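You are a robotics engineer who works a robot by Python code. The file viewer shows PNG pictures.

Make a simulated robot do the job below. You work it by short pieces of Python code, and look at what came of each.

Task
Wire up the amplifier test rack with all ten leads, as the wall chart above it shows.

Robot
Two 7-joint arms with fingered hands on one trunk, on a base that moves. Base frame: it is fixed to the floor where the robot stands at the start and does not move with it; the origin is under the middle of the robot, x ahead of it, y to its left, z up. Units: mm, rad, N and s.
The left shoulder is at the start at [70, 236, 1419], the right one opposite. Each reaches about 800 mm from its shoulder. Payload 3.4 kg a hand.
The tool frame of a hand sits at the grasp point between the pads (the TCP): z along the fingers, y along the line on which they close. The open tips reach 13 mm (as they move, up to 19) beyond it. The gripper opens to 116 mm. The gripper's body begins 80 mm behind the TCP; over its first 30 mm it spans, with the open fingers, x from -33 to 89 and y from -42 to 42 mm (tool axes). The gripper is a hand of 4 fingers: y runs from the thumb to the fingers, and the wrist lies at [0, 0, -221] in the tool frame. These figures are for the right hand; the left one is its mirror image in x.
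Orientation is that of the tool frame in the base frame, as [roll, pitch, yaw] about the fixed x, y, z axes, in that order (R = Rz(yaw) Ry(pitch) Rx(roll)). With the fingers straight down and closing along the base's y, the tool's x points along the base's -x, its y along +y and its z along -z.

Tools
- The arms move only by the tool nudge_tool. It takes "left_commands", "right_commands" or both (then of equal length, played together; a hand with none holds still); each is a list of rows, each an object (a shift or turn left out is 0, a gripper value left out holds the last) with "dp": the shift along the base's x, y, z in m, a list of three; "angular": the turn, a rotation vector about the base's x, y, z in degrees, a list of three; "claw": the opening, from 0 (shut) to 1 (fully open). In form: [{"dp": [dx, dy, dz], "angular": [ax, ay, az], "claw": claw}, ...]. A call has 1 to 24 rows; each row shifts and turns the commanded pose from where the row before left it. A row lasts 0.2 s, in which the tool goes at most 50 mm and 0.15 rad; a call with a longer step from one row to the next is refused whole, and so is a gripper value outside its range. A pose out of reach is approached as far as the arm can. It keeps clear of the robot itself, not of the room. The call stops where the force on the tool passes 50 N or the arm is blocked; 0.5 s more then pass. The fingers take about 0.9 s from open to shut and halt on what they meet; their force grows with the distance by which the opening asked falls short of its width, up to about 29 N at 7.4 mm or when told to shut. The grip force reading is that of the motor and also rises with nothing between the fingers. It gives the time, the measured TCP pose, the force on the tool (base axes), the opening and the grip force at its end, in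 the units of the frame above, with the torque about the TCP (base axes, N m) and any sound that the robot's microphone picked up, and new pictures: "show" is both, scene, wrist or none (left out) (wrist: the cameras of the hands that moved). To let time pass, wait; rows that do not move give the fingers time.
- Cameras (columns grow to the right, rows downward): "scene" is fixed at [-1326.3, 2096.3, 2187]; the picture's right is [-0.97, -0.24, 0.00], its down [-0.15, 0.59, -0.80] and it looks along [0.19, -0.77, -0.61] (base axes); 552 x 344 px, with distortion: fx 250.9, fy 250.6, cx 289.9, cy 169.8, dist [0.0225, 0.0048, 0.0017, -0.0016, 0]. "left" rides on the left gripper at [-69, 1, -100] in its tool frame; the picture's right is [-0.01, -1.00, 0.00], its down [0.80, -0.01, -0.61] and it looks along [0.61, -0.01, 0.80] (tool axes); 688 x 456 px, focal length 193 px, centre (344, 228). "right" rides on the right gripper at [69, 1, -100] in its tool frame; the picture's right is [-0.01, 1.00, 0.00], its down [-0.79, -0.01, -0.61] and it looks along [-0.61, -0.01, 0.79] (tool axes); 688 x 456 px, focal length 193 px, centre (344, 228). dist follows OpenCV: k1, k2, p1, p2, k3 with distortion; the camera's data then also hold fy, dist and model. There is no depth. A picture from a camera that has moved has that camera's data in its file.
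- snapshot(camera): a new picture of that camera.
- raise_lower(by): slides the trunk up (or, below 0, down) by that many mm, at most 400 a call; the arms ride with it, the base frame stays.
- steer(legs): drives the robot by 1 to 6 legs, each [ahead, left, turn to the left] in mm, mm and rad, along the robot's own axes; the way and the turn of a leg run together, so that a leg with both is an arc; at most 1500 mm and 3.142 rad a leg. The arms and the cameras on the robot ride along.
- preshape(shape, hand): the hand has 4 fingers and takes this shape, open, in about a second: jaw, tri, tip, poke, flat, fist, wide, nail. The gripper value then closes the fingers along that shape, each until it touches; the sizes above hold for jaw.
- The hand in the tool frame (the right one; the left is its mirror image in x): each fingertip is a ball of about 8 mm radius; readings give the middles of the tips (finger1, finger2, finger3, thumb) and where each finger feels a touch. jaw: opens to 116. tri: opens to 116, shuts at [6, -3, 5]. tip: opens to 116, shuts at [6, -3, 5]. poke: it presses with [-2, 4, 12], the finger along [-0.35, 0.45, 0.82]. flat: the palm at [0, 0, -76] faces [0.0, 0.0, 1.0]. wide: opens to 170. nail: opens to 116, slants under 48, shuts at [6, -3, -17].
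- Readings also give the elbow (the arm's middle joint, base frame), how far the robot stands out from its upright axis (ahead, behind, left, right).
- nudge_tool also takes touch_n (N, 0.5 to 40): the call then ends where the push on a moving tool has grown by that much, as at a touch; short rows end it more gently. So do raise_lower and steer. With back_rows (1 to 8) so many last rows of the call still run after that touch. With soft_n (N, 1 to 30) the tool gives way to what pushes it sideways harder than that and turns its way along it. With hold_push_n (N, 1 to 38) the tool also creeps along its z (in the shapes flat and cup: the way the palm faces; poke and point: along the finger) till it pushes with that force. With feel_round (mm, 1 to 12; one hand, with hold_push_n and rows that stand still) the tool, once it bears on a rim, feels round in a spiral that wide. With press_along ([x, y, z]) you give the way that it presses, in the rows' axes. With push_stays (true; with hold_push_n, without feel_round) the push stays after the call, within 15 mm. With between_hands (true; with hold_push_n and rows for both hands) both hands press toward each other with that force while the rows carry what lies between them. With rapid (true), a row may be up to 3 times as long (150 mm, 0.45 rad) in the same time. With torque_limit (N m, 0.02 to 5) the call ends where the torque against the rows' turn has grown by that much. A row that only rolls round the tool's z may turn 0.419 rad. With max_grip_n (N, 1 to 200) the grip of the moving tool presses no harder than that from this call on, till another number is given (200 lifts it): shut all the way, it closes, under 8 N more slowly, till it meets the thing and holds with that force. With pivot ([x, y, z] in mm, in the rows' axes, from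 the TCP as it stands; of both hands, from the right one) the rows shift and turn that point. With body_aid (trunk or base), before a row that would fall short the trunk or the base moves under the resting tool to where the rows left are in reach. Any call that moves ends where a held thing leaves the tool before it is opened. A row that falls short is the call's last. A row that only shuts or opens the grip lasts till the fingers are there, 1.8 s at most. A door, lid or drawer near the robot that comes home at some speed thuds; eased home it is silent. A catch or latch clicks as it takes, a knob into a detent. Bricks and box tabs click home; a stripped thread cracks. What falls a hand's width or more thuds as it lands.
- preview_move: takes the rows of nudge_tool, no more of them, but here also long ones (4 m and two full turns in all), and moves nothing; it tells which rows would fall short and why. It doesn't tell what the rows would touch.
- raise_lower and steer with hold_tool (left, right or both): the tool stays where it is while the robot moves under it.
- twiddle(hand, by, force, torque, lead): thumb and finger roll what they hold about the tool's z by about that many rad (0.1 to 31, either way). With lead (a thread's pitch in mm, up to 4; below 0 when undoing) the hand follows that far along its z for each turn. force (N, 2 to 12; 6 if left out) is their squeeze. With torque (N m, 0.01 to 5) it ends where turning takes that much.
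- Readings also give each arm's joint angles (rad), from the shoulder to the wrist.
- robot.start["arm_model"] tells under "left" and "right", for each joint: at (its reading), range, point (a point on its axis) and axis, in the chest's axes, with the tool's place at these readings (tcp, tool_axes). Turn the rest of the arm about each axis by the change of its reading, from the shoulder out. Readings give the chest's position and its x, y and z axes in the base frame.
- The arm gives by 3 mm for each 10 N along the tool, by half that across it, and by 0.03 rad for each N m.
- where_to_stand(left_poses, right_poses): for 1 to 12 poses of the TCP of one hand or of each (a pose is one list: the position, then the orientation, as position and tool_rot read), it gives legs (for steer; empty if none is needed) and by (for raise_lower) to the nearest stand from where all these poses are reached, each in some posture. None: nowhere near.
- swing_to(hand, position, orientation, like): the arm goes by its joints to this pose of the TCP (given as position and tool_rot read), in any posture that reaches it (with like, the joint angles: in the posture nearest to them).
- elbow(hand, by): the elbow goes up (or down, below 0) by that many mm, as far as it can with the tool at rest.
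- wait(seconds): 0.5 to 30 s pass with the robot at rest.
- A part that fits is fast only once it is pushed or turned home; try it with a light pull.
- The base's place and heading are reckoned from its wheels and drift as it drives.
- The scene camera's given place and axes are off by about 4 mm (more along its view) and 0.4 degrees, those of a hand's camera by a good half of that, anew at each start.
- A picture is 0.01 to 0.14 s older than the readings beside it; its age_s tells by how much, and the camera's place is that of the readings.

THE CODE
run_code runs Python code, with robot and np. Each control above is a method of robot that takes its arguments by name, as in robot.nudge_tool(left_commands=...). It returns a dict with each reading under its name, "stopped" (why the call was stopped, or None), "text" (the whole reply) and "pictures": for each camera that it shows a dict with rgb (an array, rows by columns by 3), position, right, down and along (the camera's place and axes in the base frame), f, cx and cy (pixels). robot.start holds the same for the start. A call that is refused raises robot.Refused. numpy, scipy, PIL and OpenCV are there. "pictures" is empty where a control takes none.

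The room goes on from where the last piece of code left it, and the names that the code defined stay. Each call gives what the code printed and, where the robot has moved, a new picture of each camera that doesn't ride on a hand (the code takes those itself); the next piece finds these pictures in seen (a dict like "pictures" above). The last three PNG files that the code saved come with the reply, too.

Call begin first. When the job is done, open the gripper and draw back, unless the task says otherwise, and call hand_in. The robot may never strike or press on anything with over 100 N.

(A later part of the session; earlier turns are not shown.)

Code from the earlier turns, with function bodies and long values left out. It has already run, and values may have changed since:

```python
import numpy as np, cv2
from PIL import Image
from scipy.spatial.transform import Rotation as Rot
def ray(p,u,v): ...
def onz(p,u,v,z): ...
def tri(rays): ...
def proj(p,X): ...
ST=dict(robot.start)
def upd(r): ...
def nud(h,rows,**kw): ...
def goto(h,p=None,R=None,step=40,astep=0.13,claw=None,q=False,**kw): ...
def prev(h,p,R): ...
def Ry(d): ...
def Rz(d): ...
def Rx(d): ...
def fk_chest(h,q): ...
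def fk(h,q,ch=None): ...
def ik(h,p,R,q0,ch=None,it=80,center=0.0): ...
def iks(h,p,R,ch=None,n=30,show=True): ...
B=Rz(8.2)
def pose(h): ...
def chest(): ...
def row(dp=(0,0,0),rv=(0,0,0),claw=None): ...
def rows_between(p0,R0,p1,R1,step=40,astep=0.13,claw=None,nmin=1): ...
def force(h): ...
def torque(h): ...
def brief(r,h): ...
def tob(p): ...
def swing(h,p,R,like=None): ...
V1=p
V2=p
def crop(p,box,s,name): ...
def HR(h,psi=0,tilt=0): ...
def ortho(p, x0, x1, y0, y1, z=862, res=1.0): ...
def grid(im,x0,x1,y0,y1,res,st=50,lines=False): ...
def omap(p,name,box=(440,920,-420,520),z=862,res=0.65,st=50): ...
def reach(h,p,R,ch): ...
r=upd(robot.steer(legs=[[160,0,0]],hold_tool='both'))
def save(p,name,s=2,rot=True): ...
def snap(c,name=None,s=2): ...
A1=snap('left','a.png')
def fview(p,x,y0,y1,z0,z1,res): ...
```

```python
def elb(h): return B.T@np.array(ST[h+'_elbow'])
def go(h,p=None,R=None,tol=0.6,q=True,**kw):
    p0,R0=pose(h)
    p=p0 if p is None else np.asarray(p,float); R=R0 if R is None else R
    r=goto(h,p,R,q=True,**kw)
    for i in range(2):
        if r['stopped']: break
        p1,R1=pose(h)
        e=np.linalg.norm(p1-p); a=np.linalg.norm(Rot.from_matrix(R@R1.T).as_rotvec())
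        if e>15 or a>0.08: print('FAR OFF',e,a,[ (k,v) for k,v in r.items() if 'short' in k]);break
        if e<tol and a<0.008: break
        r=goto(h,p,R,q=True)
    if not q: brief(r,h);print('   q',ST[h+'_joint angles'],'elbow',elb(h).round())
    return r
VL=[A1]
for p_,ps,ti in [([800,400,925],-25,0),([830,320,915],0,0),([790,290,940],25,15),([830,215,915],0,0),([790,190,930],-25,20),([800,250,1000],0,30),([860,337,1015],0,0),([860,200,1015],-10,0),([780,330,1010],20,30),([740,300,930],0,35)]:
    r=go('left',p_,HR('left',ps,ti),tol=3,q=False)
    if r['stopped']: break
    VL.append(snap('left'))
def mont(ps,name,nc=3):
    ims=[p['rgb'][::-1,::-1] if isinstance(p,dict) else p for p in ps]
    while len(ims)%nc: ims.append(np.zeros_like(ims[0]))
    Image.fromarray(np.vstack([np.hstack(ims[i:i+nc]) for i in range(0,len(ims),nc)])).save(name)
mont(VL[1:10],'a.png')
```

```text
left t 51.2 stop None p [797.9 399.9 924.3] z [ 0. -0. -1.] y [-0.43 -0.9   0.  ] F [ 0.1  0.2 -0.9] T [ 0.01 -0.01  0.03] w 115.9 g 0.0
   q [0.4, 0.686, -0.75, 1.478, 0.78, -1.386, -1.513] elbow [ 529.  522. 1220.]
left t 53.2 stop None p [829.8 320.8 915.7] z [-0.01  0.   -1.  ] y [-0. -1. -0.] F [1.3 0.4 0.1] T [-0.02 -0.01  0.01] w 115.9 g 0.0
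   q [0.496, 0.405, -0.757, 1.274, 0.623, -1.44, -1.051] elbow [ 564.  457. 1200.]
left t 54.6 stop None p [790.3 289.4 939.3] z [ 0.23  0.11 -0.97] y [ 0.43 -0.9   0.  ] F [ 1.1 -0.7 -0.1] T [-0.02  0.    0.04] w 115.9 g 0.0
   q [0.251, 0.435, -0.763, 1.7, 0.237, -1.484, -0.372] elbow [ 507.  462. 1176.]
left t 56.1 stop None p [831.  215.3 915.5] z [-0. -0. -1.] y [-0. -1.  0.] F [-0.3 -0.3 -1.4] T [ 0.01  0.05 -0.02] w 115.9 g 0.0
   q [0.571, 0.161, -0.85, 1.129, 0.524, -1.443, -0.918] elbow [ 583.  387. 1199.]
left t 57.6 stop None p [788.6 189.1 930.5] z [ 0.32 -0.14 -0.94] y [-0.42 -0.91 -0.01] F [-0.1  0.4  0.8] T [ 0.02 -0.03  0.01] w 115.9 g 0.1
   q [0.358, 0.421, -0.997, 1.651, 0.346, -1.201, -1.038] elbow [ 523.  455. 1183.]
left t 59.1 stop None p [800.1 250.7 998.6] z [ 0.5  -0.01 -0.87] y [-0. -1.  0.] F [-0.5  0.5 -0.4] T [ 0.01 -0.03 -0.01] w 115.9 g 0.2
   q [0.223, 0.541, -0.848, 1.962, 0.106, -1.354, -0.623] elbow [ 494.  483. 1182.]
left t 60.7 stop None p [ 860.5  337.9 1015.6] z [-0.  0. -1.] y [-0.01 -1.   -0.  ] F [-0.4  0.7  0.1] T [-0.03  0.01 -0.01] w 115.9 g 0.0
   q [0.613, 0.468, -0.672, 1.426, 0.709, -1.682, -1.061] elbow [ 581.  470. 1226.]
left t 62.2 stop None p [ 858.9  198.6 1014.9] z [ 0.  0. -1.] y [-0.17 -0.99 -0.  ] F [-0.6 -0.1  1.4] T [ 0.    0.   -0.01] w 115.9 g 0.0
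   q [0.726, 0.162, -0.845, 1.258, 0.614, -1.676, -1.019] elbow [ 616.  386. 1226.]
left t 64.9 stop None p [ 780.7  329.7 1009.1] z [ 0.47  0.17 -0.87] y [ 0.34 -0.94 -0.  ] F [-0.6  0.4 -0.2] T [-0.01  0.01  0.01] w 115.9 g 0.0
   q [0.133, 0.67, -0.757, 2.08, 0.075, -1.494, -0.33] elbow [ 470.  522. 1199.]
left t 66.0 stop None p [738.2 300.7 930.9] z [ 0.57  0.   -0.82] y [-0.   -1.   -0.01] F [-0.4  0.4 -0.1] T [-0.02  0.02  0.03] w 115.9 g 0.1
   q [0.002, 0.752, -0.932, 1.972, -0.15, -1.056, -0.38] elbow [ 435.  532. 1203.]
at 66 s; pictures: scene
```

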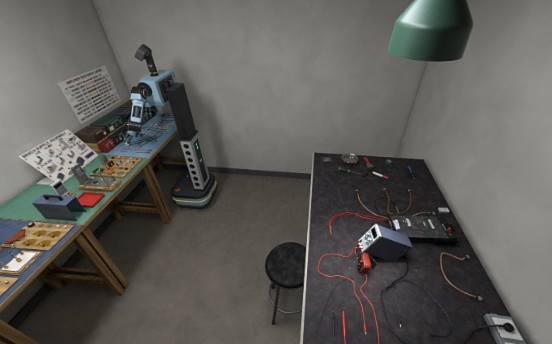

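```python
go('left',[720,420,1020],HR('left'),tol=3,q=False)
VR=[]
for p_,ps,ti in [([830,25,915],0,0),([790,70,935],25,15),([800,130,1000],10,20),([860,100,1015],0,0),([790,-20,930],-20,20),([830,-90,915],0,0),([860,-130,1015],0,0),([830,-170,915],0,0),([860,-220,1015],0,0),([820,-250,920],0,0),([760,-150,990],-15,30),([740,-50,930],0,35)]:
    r=go('right',p_,HR('right',ps,ti),tol=3,q=False)
    if r['stopped']: break
    VR.append(snap('right'))
    if elb('right')[1]<-290: print('elbow near wall');break
def mont(ps,name,nc=2,s=1):
    ims=[p['rgb'][::-1,::-1] if isinstance(p,dict) else p for p in ps]
    while len(ims)%nc: ims.append(np.zeros_like(ims[0]))
    im=Image.fromarray(np.vstack([np.hstack(ims[i:i+nc]) for i in range(0,len(ims),nc)]))
    if s!=1: im=im.resize((int(im.width*s),int(im.height*s)),Image.LANCZOS)
    im.save(name)
mont([VR[0],VR[3],VR[6],VR[-3]],'a.png')
```

```text
left t 68.1 stop None p [ 721.8  419.4 1019.9] z [-0. -0. -1.] y [ 0. -1.  0.] F [ 0.2 -0.6  0.1] T [-0.01  0.02 -0.02] w 115.9 g 0.1
   q [0.264, 1.103, -0.684, 2.039, 0.993, -1.463, -0.843] elbow [ 478.  599. 1290.]
right t 70.6 stop None p [830.2  24.9 914.2] z [ 0.  0. -1.] y [0. 1. 0.] F [0.2 0.9 0.3] T [ 0.02  0.03 -0.03] w 115.7 g 0.0
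   q [0.48, 0.108, -0.66, 1.152, 0.365, -1.487, -1.033] elbow [ 564. -122. 1188.]
right t 73.2 stop None p [789.3  69.4 934.3] z [ 0.23  0.11 -0.97] y [-0.43  0.9   0.  ] F [-0.3  0.   0.5] T [-0.   -0.02  0.04] w 115.7 g 0.0
   q [0.288, 0.281, -0.815, 1.6, 0.311, -1.347, -1.223] elbow [ 510. -163. 1167.]
right t 74.3 stop None p [ 801.8  129.4 1001.4] z [ 0.34  0.06 -0.94] y [-0.17  0.99 -0.  ] F [ 0.5 -0.4 -0.2] T [-0.01  0.01  0.03] w 115.7 g 0.1
   q [0.318, 0.08, -0.831, 1.656, 0.072, -1.532, -0.904] elbow [ 521. -109. 1164.]
right t 75.6 stop None p [ 859.9   99.3 1015.2] z [-0.  0. -1.] y [-0.01  1.    0.  ] F [ 0.5 -0.2  0.1] T [ 0.    0.02 -0.01] w 115.7 g 0.0
   q [0.648, -0.094, -0.609, 1.134, 0.291, -1.719, -0.981] elbow [ 599.  -65. 1220.]
right t 77.1 stop None p [790.6 -18.4 931.3] z [ 0.32 -0.11 -0.94] y [0.34 0.94 0.  ] F [-0.2 -0.3  0. ] T [ 0.    0.01 -0.02] w 115.7 g 0.1
   q [0.086, 0.271, -0.611, 1.695, -0.017, -1.407, -0.585] elbow [ 464. -166. 1152.]
right t 78.4 stop None p [830.6 -91.8 913.3] z [-0. -0. -1.] y [ 0.  1. -0.] F [ 0.5 -0.1  0.5] T [-0.03 -0.02 -0.01] w 115.7 g 0.1
   q [0.4, 0.337, -0.527, 1.265, 0.48, -1.485, -1.211] elbow [ 541. -184. 1186.]
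right t 80.0 stop None p [ 858.7 -130.5 1014.8] z [ 0. -0. -1.] y [-0.01  1.   -0.  ] F [-0.7  0.9  0. ] T [0.01 0.01 0.  ] w 115.7 g 0.1
   q [0.51, 0.438, -0.445, 1.422, 0.581, -1.73, -1.248] elbow [ 563. -211. 1216.]
right t 81.3 stop None p [ 829.  -169.   914.3] z [-0. -0. -1.] y [ 0.  1. -0.] F [ 0.5 -0.2  0.1] T [0.01 0.03 0.02] w 115.7 g 0.0
   q [0.368, 0.456, -0.428, 1.253, 0.553, -1.459, -1.354] elbow [ 531. -218. 1196.]
right t 82.3 stop None p [ 862.1 -220.2 1015.9] z [ 0.    0.01 -1.  ] y [0.   1.   0.01] F [ 1.  -0.2  0. ] T [ 0.03 -0.01 -0.02] w 115.7 g 0.0
   q [0.504, 0.571, -0.344, 1.333, 0.665, -1.679, -1.424] elbow [ 556. -251. 1224.]
right t 84.3 stop None p [ 820.9 -250.5  921.3] z [ 0. -0. -1.] y [-0.01  1.   -0.  ] F [-0.4  0.9  0.1] T [-0.   -0.01 -0.02] w 115.7 g 0.0
   q [0.346, 0.588, -0.347, 1.215, 0.656, -1.428, -1.51] elbow [ 522. -253. 1209.]
right t 85.9 stop None p [ 761.3 -149.   990.3] z [ 0.48 -0.13 -0.87] y [0.26 0.97 0.  ] F [-0.3  0.5  0.5] T [ 0.02 -0.    0.02] w 115.7 g 0.2
   q [-0.293, 0.557, -0.244, 2.114, 0.084, -1.258, -0.801] elbow [ 374. -246. 1185.]
right t 87.6 stop None p [740.1 -50.  929. ] z [ 0.57  0.01 -0.82] y [-0.01  1.    0.  ] F [0.6 0.3 0. ] T [0. 0. 0.] w 115.7 g 0.0
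   q [-0.311, 0.475, -0.511, 1.97, -0.171, -0.976, -0.813] elbow [ 364. -221. 1176.]
at 88 s; pictures: scene, a.png
```

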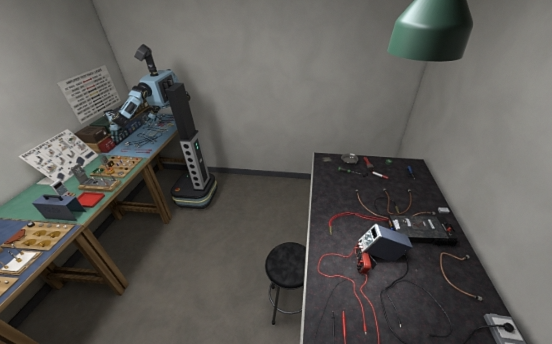

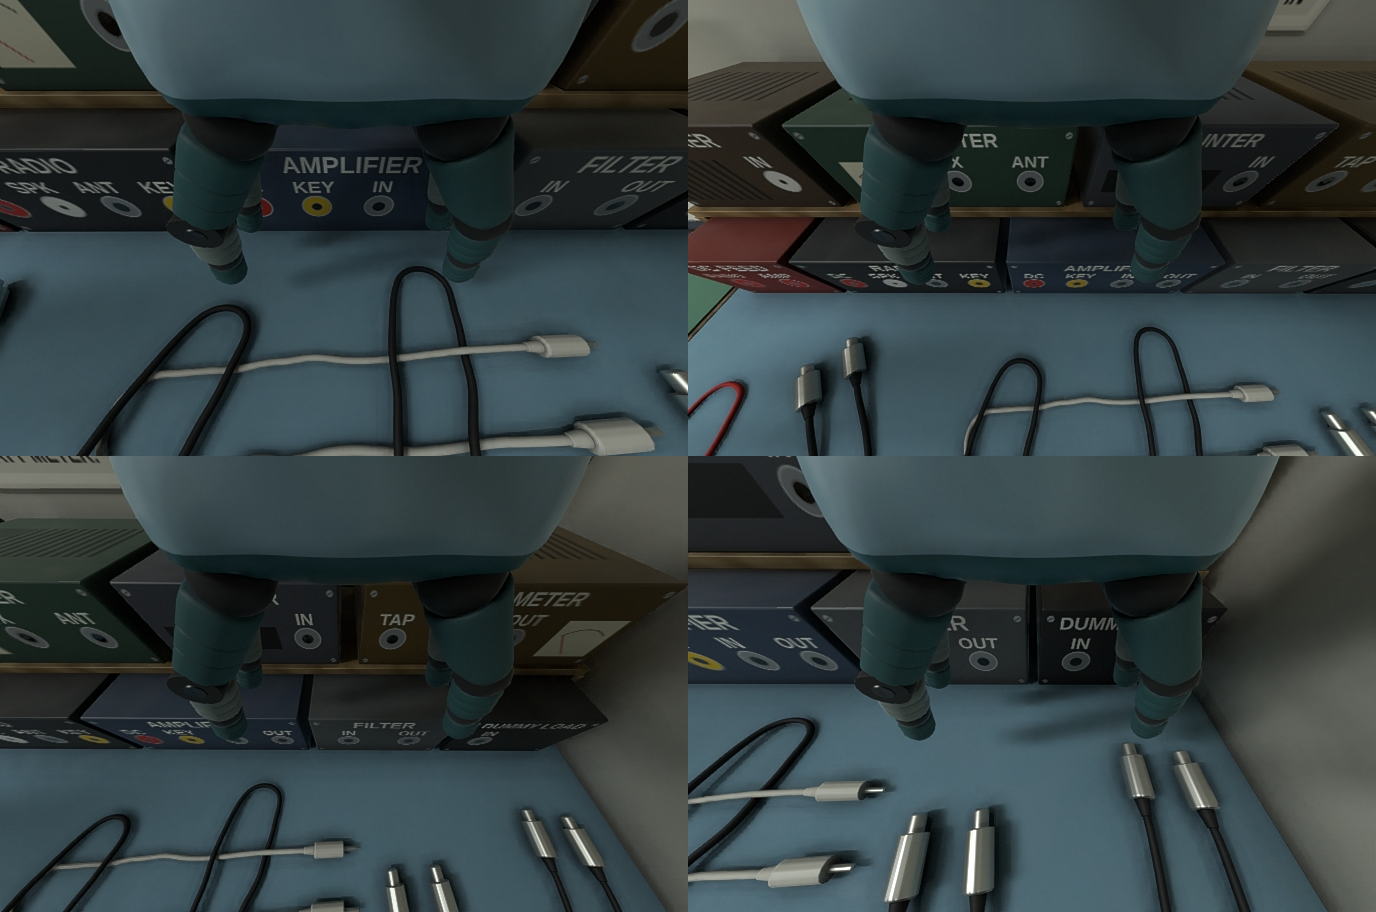

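```python
from scipy.optimize import least_squares
from scipy import ndimage as ndi
SK={'feed_radio':(882,432,894),'feed_amp':(882,377,894),'radio_dc':(882,311,894),'radio_spk':(882,262,894),'radio_ant':(882,212,894),'radio_key':(882,162,894),'amp_dc':(882,98,894),'amp_key':(882,48,894),'amp_in':(882,-2,894),'amp_out':(882,-52,894),'filt_in':(882,-140,894),'filt_out':(882,-211,894),'dummy':(882,-288,894),
'spk':(943,335,992),'swr_tx':(943,170,992),'swr_ant':(943,102,992),'counter':(943,-99,992),'tap':(943,-172,992),'watt_in':(943,-227,992),'watt_out':(943,-282,992)}
SK={k:np.array(v,float) for k,v in SK.items()}
def sockfind(p,X,rad=8,want=False):
    X=np.array(X,float);res=0.25
    d=X-p['position']
    if d@p['along']<20: return None
    uv=proj(p,X)
    if not(15<uv[0]<673 and 15<uv[1]<440): return None
    H=16+rad
    im=fview(p,X[0],X[1]-H,X[1]+H,X[2]-H,X[2]+H,res).astype(np.float32)
    n=im.shape[0];g=ndi.gaussian_filter(im,(2,2,0))
    gy,gx=np.gradient(g,axis=(0,1))
    # coarse: ring template
    yy,xx=np.mgrid[-60:61,-60:61]*res;rr=np.hypot(xx,yy)+1e-6
    w=np.exp(-((rr-12.8)/0.9)**2)
    gm=g.mean(2);Gy,Gx=np.gradient(gm)
    sc=-(cv2.filter2D(Gx,-1,(w*xx/rr).astype(np.float32))+cv2.filter2D(Gy,-1,(w*yy/rr).astype(np.float32)))
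    c0=H/res;k=int(rad/res);sub=sc[int(c0)-k:int(c0)+k+1,int(c0)-k:int(c0)+k+1]
    j,i=np.unravel_index(sub.argmax(),sub.shape);cu,cv=i+int(c0)-k,j+int(c0)-k
    V,U=np.mgrid[:im.shape[0],:im.shape[1]]
    for it in range(6):
        r=np.hypot(U-cu,V-cv)*res;m=(r<14.3)&(r>1)
        A=np.zeros((2,2));b=np.zeros(2);tt=0;ta=0
        for ch in range(3):
            nx,ny=-gy[...,ch][m],gx[...,ch][m];mag=np.hypot(nx,ny)+1e-6
            du,dv=(U[m]-cu),(V[m]-cv);s=np.abs(nx*du+ny*dv)/mag/np.hypot(du,dv)
            ww=1/(1+(s/0.25)**4)/np.hypot(du,dv)
            A+=np.array([[(ww*nx*nx).sum(),(ww*nx*ny).sum()],[(ww*nx*ny).sum(),(ww*ny*ny).sum()]])
            e=nx*U[m]+ny*V[m];b+=np.array([(ww*nx*e).sum(),(ww*ny*e).sum()])
            tt+=((s*mag)**2).sum();ta+=(mag**2).sum()
        try: cu,cv=np.linalg.solve(A,b)
        except: return None
    if np.hypot(cu-c0,cv-c0)*res>rad*1.2: return None
    # opposite-side symmetry
    r=np.hypot(U-cu,V-cv)*res;m=r<13.5
    fl=cv2.remap(g,(2*cu-U).astype(np.float32),(2*cv-V).astype(np.float32),cv2.INTER_LINEAR)
    asym=np.sqrt(((g-fl)[m]**2).mean())/ (g[m].std(0).mean()+1e-6)
    Y=np.array([X[0],X[1]+H-cu*res,X[2]+H-cv*res])
    return Y,proj(p,Y),tt/ta,asym,im
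obs=[]
for vi,p in enumerate(VL+VR):
    for k,X in SK.items():
        if np.linalg.norm(X-p['position'])>300: continue
        o=sockfind(p,X)
        if o and o[2]<0.12 and o[3]<0.7: obs.append((vi,k,o[1],o[0],o[2],o[3]))
for k in SK:
    a=np.array([o[3] for o in obs if o[1]==k]);print(k,len(a),a.mean(0) if len(a) else '',a.std(0) if len(a) else '')
```

```text
feed_radio 5 [882.   431.55 895.15] [0.   1.15 0.75]
feed_amp 9 [882.   377.63 894.92] [0.   1.2  1.02]
radio_dc 7 [882.   307.25 894.8 ] [0.   1.6  1.26]
radio_spk 9 [882.   260.56 893.07] [0.   3.22 2.82]
radio_ant 9 [882.   212.13 893.69] [0.   3.15 2.13]
radio_key 10 [882.   160.6  893.09] [0.   2.52 1.95]
amp_dc 6 [882.    94.51 892.95] [0.   2.29 1.88]
amp_key 6 [882.    45.64 891.95] [0.   2.43 2.45]
amp_in 6 [882.    -3.83 891.  ] [0.   4.4  2.39]
amp_out 3 [882.   -54.14 889.91] [0.   6.09 2.4 ]
filt_in 6 [ 882.   -139.13  889.94] [0.   3.45 1.55]
filt_out 2 [ 882.   -209.06  888.33] [0.   0.99 1.58]
dummy 1 [ 882.   -290.81  887.04] [0. 0. 0.]
spk 4 [943.   334.5  995.13] [0.   0.81 1.01]
swr_tx 5 [943.   169.12 994.93] [0.   2.08 1.33]
swr_ant 3 [943.   100.94 992.76] [0.   2.09 1.97]
counter 4 [ 943.   -100.45  991.06] [0.   5.23 2.74]
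tap 3 [ 943.   -177.35  989.91] [0.   2.62 2.44]
watt_in 1 [ 943.   -232.02  988.44] [0. 0. 0.]
watt_out 0
at 88 s; pictures: none, as the robot has not moved
```

```python
VA=VL+VR
def camfix(p,c):
    "c: 3 shift (cam axes), 3 rot (cam axes)"
    q=dict(p);M=np.stack([p['right'],p['down'],p['along']],1)
    q['position']=p['position']+M@c[:3];M=M@Rot.from_rotvec(c[3:6]).as_matrix()
    q['right'],q['down'],q['along']=M.T
    return q
keys=list(SK)
def bundle(obs,VA,SK0):
    def unpack(x): return {'left':x[:6]*[1,1,1,.01,.01,.01],'right':x[6:12]*[1,1,1,.01,.01,.01]},x[12:].reshape(-1,3)
    X0=np.array([SK0[k] for k in keys])
    def res(x):
        C,X=unpack(x);V=[camfix(p,C[p['cam']]) for p in VA]
        e=[proj(V[o[0]],X[keys.index(o[1])])-o[2] for o in obs]
        return np.r_[np.ravel(e)/0.4,x[:3]/2.5,x[3:6]/0.5,x[6:9]/2.5,x[9:12]/0.5,np.ravel(X-X0)/15]
    s=least_squares(res,np.r_[np.zeros(12),X0.ravel()],loss='soft_l1')
    C,X=unpack(s.x);e=s.fun[:2*len(obs)].reshape(-1,2)*0.4
    return C,dict(zip(keys,X)),e
for it in range(3):
    CAL,SK,e=bundle(obs,VA,SK)
    print(len(obs),'rms',np.sqrt((e**2).mean(0)),np.median(np.abs(e),0))
    if it==2: break
    obs=[]
    for vi,p in enumerate(VA):
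        pc=camfix(p,CAL[p['cam']])
        for k,X in SK.items():
            if np.linalg.norm(X-p['position'])>300: continue
            o=sockfind(pc,X,rad=6)
            if o and o[2]<0.12 and o[3]<0.7: obs.append((vi,k,o[1],o[0],o[2],o[3]))
print({k:(v[:3],np.degrees(v[3:])) for k,v in CAL.items()})
for k in keys: print(k,SK[k],sum(o[1]==k for o in obs))
for vi in range(len(VA)):
    a=np.array([ee for o,ee in zip(obs,e) if o[0]==vi]);print(vi,len(a),a.mean(0) if len(a) else '',a.std(0) if len(a) else '')
```

```text
99 rms [0.51 0.5 ] [0.26 0.23]
119 rms [0.55 0.54] [0.27 0.27]
121 rms [0.55 0.54] [0.27 0.26]
{'left': (array([-0.36, -2.42, -2.21]), array([-0.19,  0.18,  0.05])), 'right': (array([0.85, 2.69, 1.45]), array([ 0.38,  0.19, -0.  ]))}
feed_radio [878.42 431.34 896.31] 5
feed_amp [878.1  377.33 895.88] 9
radio_dc [877.28 307.26 896.08] 7
radio_spk [878.26 259.63 895.94] 10
radio_ant [877.85 211.35 896.05] 9
radio_key [877.28 161.5  896.38] 13
amp_dc [876.57  97.71 896.56] 7
amp_key [876.66  47.98 896.45] 9
amp_in [876.62  -3.87 896.43] 7
amp_out [875.85 -57.58 896.22] 7
filt_in [ 876.61 -134.66  895.2 ] 7
filt_out [ 876.38 -203.89  894.63] 4
dummy [ 875.1  -286.35  896.46] 4
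spk [938.57 334.44 995.59] 4
swr_tx [938.   168.73 996.03] 6
swr_ant [937.4  101.14 995.61] 4
counter [936.94 -95.26 994.73] 4
tap [ 936.27 -174.81  995.06] 3
watt_in [ 941.77 -230.29  990.86] 1
watt_out [ 940.34 -287.    991.56] 1
0 4 [-0.05 -0.11] [0.22 0.19]
1 3 [0.1  0.18] [0.21 0.14]
2 4 [0.47 1.11] [0.24 0.44]
3 7 [-0.11 -0.45] [0.13 0.27]
4 7 [-0.1  -0.77] [0.13 0.16]
5 7 [0.33 0.19] [0.25 0.12]
6 8 [-0.53  0.4 ] [0.26 0.26]
7 3 [-0.25  0.88] [0.22 0.57]
8 3 [0.51 0.02] [0.16 0.18]
9 8 [ 0.24 -0.07] [0.26 0.21]
10 4 [-1.07 -0.12] [0.13 0.12]
11 6 [-0.21  0.5 ] [0.34 0.43]
12 7 [0.01 0.32] [0.21 0.19]
13 9 [ 0.67 -0.26] [0.29 0.39]
14 5 [-1.1  -0.26] [0.35 0.09]
15 6 [-0.07  0.03] [0.15 0.24]
16 4 [ 0.1  -1.38] [0.19 0.15]
17 6 [-0.13  0.37] [0.24 0.15]
18 4 [-0.31 -0.14] [0.41 0.18]
19 4 [ 0.11 -0.19] [0.25 0.31]
20 3 [-0.24  0.18] [0.15 0.27]
21 5 [ 1.22 -0.25] [0.36 0.23]
22 4 [0.02 0.17] [0.08 0.17]
at 88 s; pictures: none, as the robot has not moved
```

```python
for k in SK:
    up=SK[k][2]>950
    SK[k][0]=876.8+0.004*SK[k][1]+(60.3 if up else 0);SK[k][2]=995.5 if up else 896.1
for k in('tap','watt_in','watt_out','dummy','filt_out'):
    a=[]
    for p in VR:
        o=sockfind(camfix(p,CAL['right']),SK[k])
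        if o and o[2]<0.2 and o[3]<0.8: a.append(o[0])
    print(k,np.array(a))
_snap=snap
def snap(c,name=None,s=2):
    p=_snap(c,name,s)
    return camfix(p,CAL[c]) if c in CAL else p
go('right',[680,-10,990],HR('right',60,25),tol=3,q=False)
go('left',[730,220,960],HR('left',80),tol=3,q=False)
ims=[]
for sh in('jaw','nail'):
    upd(robot.preshape(shape=sh,hand='left'))
    r=nud('left',[row(claw=0.12)]);print(r['left_fingertips'])
    ims.append(snap('right'))
upd(robot.preshape(shape='jaw',hand='left'))
mont(ims,'a.png')
```

```text
tap [[ 936.4  -173.9   995.88]
 [ 936.4  -174.33  994.83]
 [ 936.4  -174.8   994.44]
 [ 936.4  -174.86  995.83]
 [ 936.4  -176.28  994.93]]
watt_in [[ 936.18 -229.83  995.62]
 [ 936.18 -231.14  994.76]]
watt_out [[ 935.95 -284.93  995.31]
 [ 935.95 -285.82  994.56]]
dummy [[ 875.65 -285.94  897.31]
 [ 875.65 -287.74  893.59]
 [ 875.65 -287.4   895.02]
 [ 875.65 -286.56  895.59]
 [ 875.65 -288.37  895.29]
 [ 875.65 -286.64  894.95]]
filt_out [[ 875.98 -204.01  894.09]
 [ 875.98 -204.8   893.7 ]
 [ 875.98 -203.89  895.16]
 [ 875.98 -204.12  895.61]
 [ 875.98 -203.72  895.25]
 [ 875.98 -205.65  895.6 ]]
right t 89.9 stop None p [679.3 -11.1 991.2] z [ 0.21  0.37 -0.91] y [-0.87  0.5  -0.  ] F [0.2 0.4 1.2] T [-0.03  0.01  0.05] w 115.7 g 0.0
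   q [-0.002, 0.967, -0.74, 2.21, 0.714, -1.026, -1.712] elbow [ 436. -320. 1246.]
left t 93.9 stop None p [729.3 218.4 958.9] z [ 0.01 -0.   -1.  ] y [ 0.98 -0.17  0.01] F [0.9 0.5 0.8] T [-0.04 -0.   -0.02] w 115.9 g 0.1
   q [0.264, 0.332, -0.791, 1.749, 0.417, -1.684, 0.639] elbow [ 511.  435. 1170.]
[[-18.5, 13.6, 3.7], [19.1, 13.8, 3.9], [18.8, -14.5, 5.1], [-18.7, -14.1, 6.6]]
[[-19.3, 14.0, -18.0], [18.3, 14.0, -17.8], [18.9, -14.8, -17.5], [-18.1, -14.4, -16.6]]
at 101 s; pictures: scene, a.png
```

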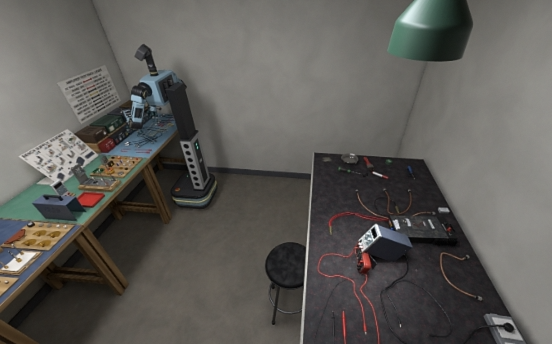

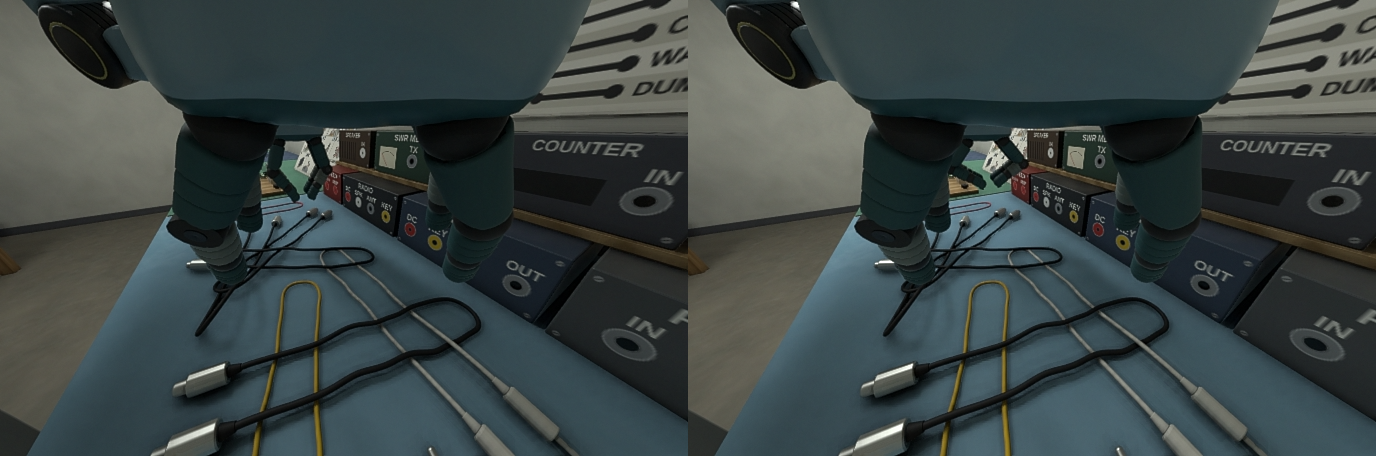

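```python
SK['watt_in'][1]=-230.5;SK['watt_out'][1]=-285.4;SK['dummy'][1]=-287;SK['filt_out'][1]=-204.2
def rcrop(p,box,s):
    im=Image.fromarray(p['rgb'][::-1,::-1]).crop(box);return np.array(im.resize((int(im.width*s),int(im.height*s)),Image.BICUBIC))
mont([rcrop(p,(245,120,355,220),6) for p in ims],'a.png')
go('right',[700,-60,1020],HR('right',0,0),tol=3,q=False)
go('left',[600,380,980],HR('left',130),tol=3,q=False)
go('left',[545,381,930],HR('left',180),tol=3,q=False)
p=snap('left','b.png')
omap(p,'c.png',(470,620,330,470),z=866.5,res=0.17,st=10)
```

```text
right t 103.7 stop None p [ 699.7  -58.  1018.8] z [-0.01 -0.   -1.  ] y [ 0.  1. -0.] F [-0.5 -0.4  0.1] T [ 0.01 -0.01  0.  ] w 115.7 g 0.0
   q [0.152, 0.644, -0.599, 2.105, 0.632, -1.798, -0.784] elbow [ 474. -256. 1194.]
left t 106.5 stop None p [600.  378.7 979. ] z [-0.    0.01 -1.  ] y [0.77 0.64 0.  ] F [-0.4 -0.1 -0.1] T [-0.01 -0.01  0.02] w 116.2 g 0.0
   q [-0.525, 0.688, -0.194, 2.327, 0.456, -1.599, 1.274] elbow [ 337.  535. 1221.]
left t 109.2 stop None p [545.1 382.3 930.4] z [-0.  0. -1.] y [-0.  1.  0.] F [ 0.5  0.6 -0.8] T [ 0.01 -0.   -0.03] w 116.2 g 0.0
   q [-0.794, 0.354, -0.061, 2.272, 0.201, -1.442, 1.854] elbow [ 256.  456. 1218.]
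at 109 s; pictures: scene, a.png, b.png, c.png
```

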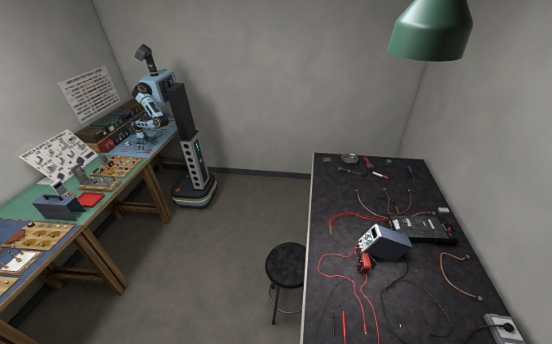

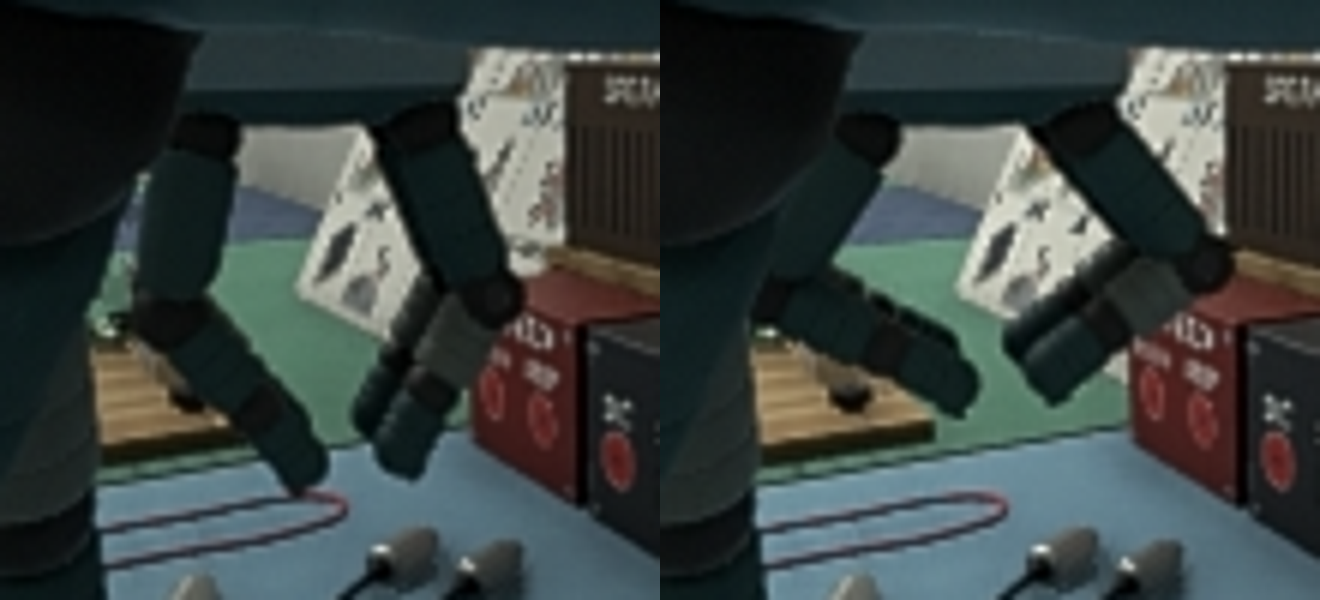

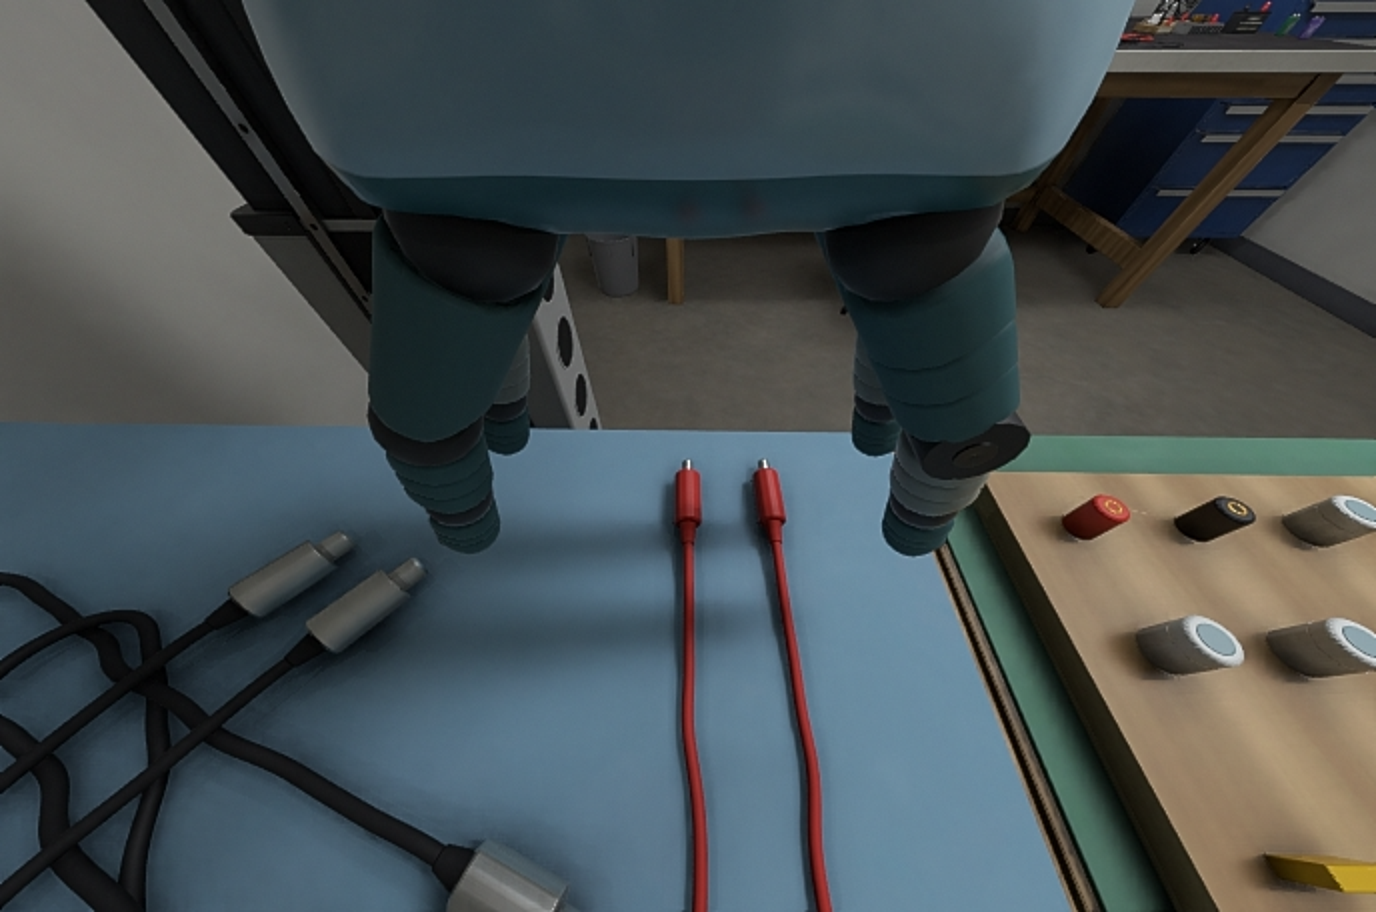

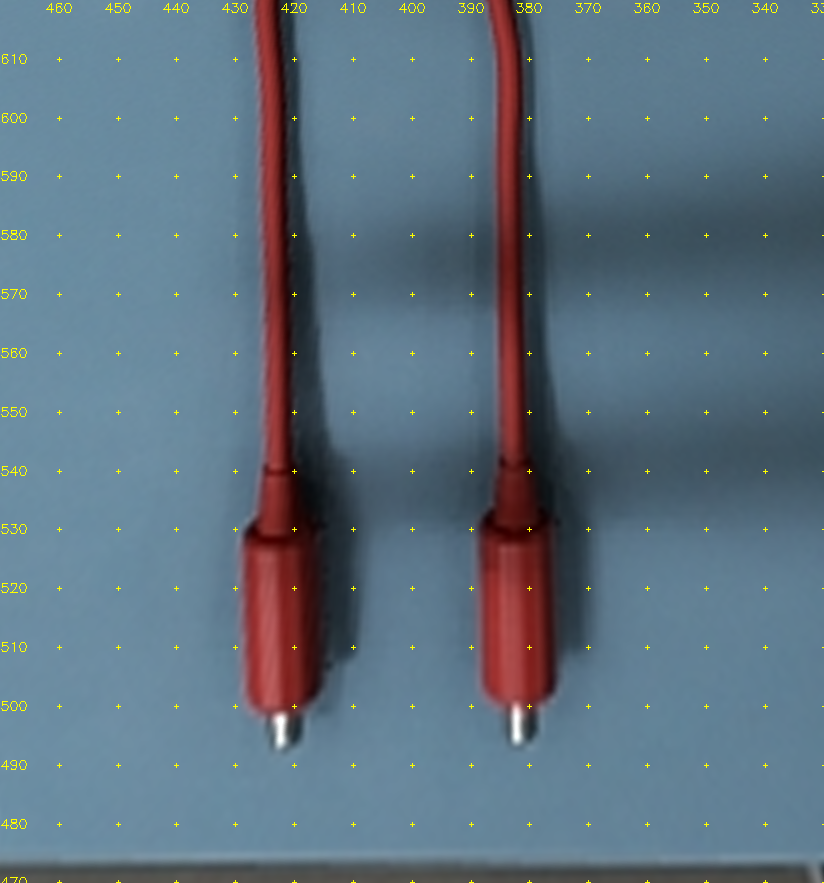

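```python
def down_touch(h,zmin,n=2.5,st=1.5):
    p,R=pose(h);k=int(np.ceil((p[2]-zmin)/st))
    r=nud(h,[row([0,0,-(p[2]-zmin)/k]) for i in range(k)],touch_n=n);brief(r,h);return r
go('left',[545,382,892],HR('left',180),claw=0.24,q=False)
p=snap('left')
r=down_touch('left',868)
print(r['text'])
p2=snap('left')
mont([rcrop(x,(244,150,444,330),3.4) for x in(p,p2)],'a.png')
```

```text
left t 111.4 stop None p [546.6 381.4 891.6] z [-0.  0. -1.] y [0.01 1.   0.  ] F [-0.3  0.3  0.3] T [-0.02 -0.02 -0.01] w 28.1 g 0.1
   q [-0.744, 0.351, -0.105, 2.128, 0.185, -1.342, 1.847] elbow [ 266.  456. 1209.]
left t 114.6 stop stopped in row 14 (left hand): the force on the tool changed by as much as was asked; the commanded pose now lies on the row's line, as far along as the tool got p [545.4 381.5 873.2] z [-0.01  0.   -1.  ] y [-0.  1.  0.] F [0.7 0.4 0.9] T [ 0.02 -0.    0.02] w 28.2 g 0.0 ('left_touch', [[-21.0, 23.5, 13.8], None, [16.2, -24.4, 14.2], None])
time_s: 114.6
left_position: [485.4, 455.4, 873.2]
left_tool_rot: [3.141, -0.005, -2.996]
left_wrist_force: [0.6, 0.5, 0.9]
left_torque: [0.02, 0.0, 0.02]
left_width: 28.2
left_grip_force: 0.0
left_shape: jaw
left_fingertips: [[-18.6, 22.0, 5.3], [19.1, 22.1, 4.7], [19.3, -22.1, 5.0], [-19.2, -22.0, 4.2]]
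left_touch: [[-21.0, 23.5, 13.8], -, [16.2, -24.4, 14.2], -]
left_joint angles: [-0.723, 0.335, -0.117, 2.059, 0.175, -1.299, 1.843]
left_elbow: [205.4, 484.7, 1207.3]
right_position: [700.9, 43.7, 1019.9]
right_tool_rot: [-3.138, -0.006, -2.999]
right_wrist_force: [0.1, 0.6, 0.4]
right_torque: [-0.03, -0.01, -0.01]
right_width: 115.7
right_grip_force: 0.0
right_shape: jaw
right_fingertips: [[19.7, 66.1, 5.6], [-18.6, 66.2, 4.9], [-19.5, -65.5, 4.3], [19.0, -65.2, 5.2]]
right_joint angles: [0.155, 0.642, -0.6, 2.101, 0.632, -1.799, -0.784]
right_elbow: [508.3, -186.2, 1197.6]
left joints allow a turn about the tool's z of: [5.934, -1.222]
trunk travel left (down, up): [-926.0, 14.0]
robot x, y, heading: [325.7, 178.9, 0.141]
stands out: [404.0, 263.0, 386.0, 461.0]
chest position: [327.7, 176.2, 1419.5]
chest axes: [[0.9904, 0.1383, -0.0009], [-0.1383, 0.9904, -0.0001], [0.0009, 0.0002, 1.0]]
stopped in row 14 (left hand): the force on the tool changed by as much as was asked; the commanded pose now lies on the row's line, as far along as the tool got
at 115 s; pictures: scene, a.png
```

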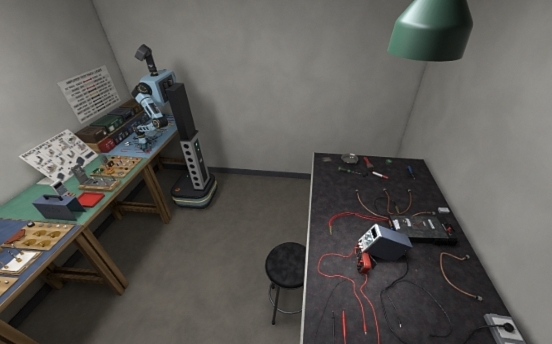

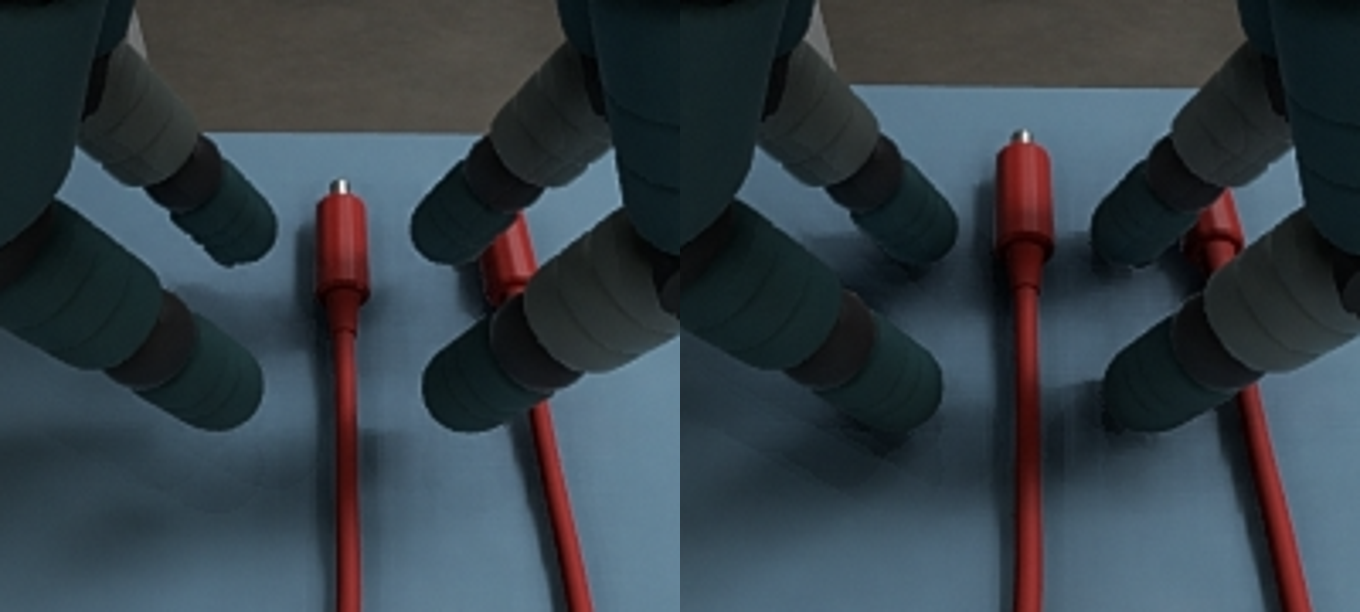

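```python
def tips(h): print('   tips',ST[h+'_fingertips'],'touch',ST.get(h+'_touch'))
def upd(r):
    if 'time_s' in r:
        for h in('left','right'): ST.pop(h+'_touch',None)
    for k,v in r.items():
        if k not in('pictures',): ST[k]=v
    return r
r=nud('left',[row(claw=c) for c in (0.19,0.15,0.12,0.09,0.05,0.0,0.0)]);brief(r,'left');tips('left')
p1=snap('left')
r=nud('left',[row([0,0,5])]*6);brief(r,'left');tips('left')
p2=snap('left')
mont([rcrop(x,(244,150,444,330),3.4) for x in(p1,p2)],'a.png')
```

```text
left t 117.8 stop stopped in row 7 (left hand): the held thing left the tool; the commanded pose is now the measured one p [544.8 381.1 873.9] z [-0.01  0.   -1.  ] y [-0.  1.  0.] F [-0.8  1.   1.1] T [0.03 0.06 0.02] w 7.0 g 5.1 ('left_touch', [None, [18.4, 6.3, 6.8], [18.5, -4.5, 6.9], None])
   tips [[-19.2, 2.5, 2.2], [18.8, 12.0, 4.3], [19.1, -11.2, 3.4], [-19.1, -9.2, 3.6]] touch [None, [18.4, 6.3, 6.8], [18.5, -4.5, 6.9], None]
left t 119.7 stop None p [546.3 382.5 905.2] z [-0.01  0.   -1.  ] y [-0.  1.  0.] F [0.2 0.3 0.6] T [ 0.01 -0.01  0.04] w 0.0 g 28.8
   tips [[-18.6, 4.4, 5.3], [18.9, 5.4, 4.1], [18.6, -2.6, 4.4], [-18.9, -4.7, 4.2]] touch None
at 120 s; pictures: scene, a.png
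```

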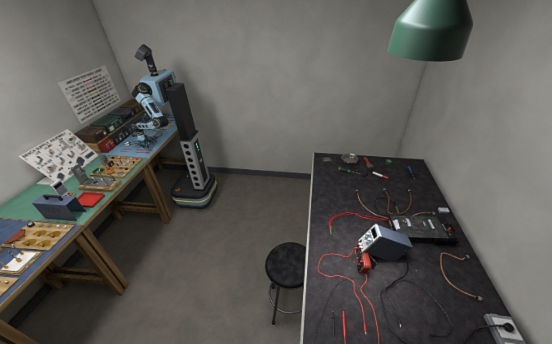

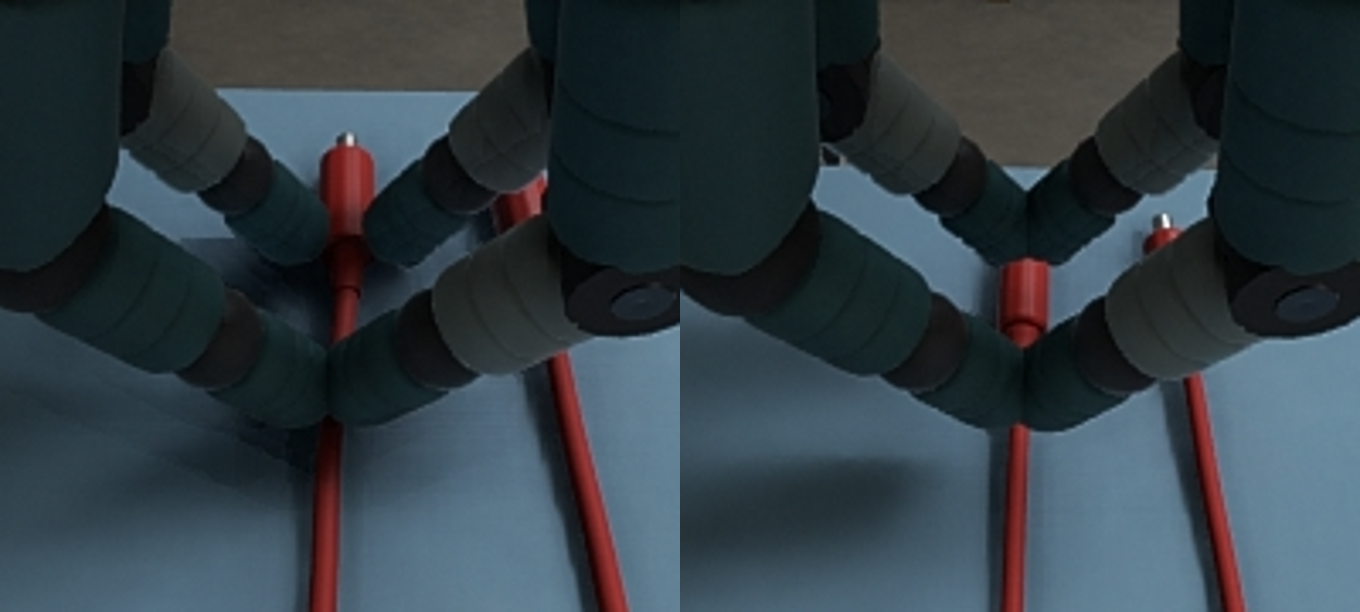

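```python
ZT=859.3
go('left',[545,382,915],HR('left',180))
upd(robot.preshape(shape='nail',hand='left'))
r=nud('left',[row(claw=0.22)]);tips('left')
go('left',[545,382,885],HR('left',180),q=False)
p=snap('left','b.png')
omap(p,'c.png',(470,620,330,470),z=865.3,res=0.17,st=10)
```

```text
tips [[-19.1, 20.5, -16.8], [19.3, 20.5, -18.3], [18.3, -19.8, -17.3], [-18.6, -19.9, -16.7]] touch None
left t 125.8 stop None p [544.5 381.7 885.1] z [-0.  0. -1.] y [-0.01  1.    0.  ] F [0.8 0.6 0.2] T [ 0.02  0.02 -0.01] w 24.3 g 0.1
   q [-0.742, 0.328, -0.098, 2.108, 0.175, -1.328, 1.836] elbow [ 266.  450. 1207.]
at 126 s; pictures: scene, b.png, c.png
```

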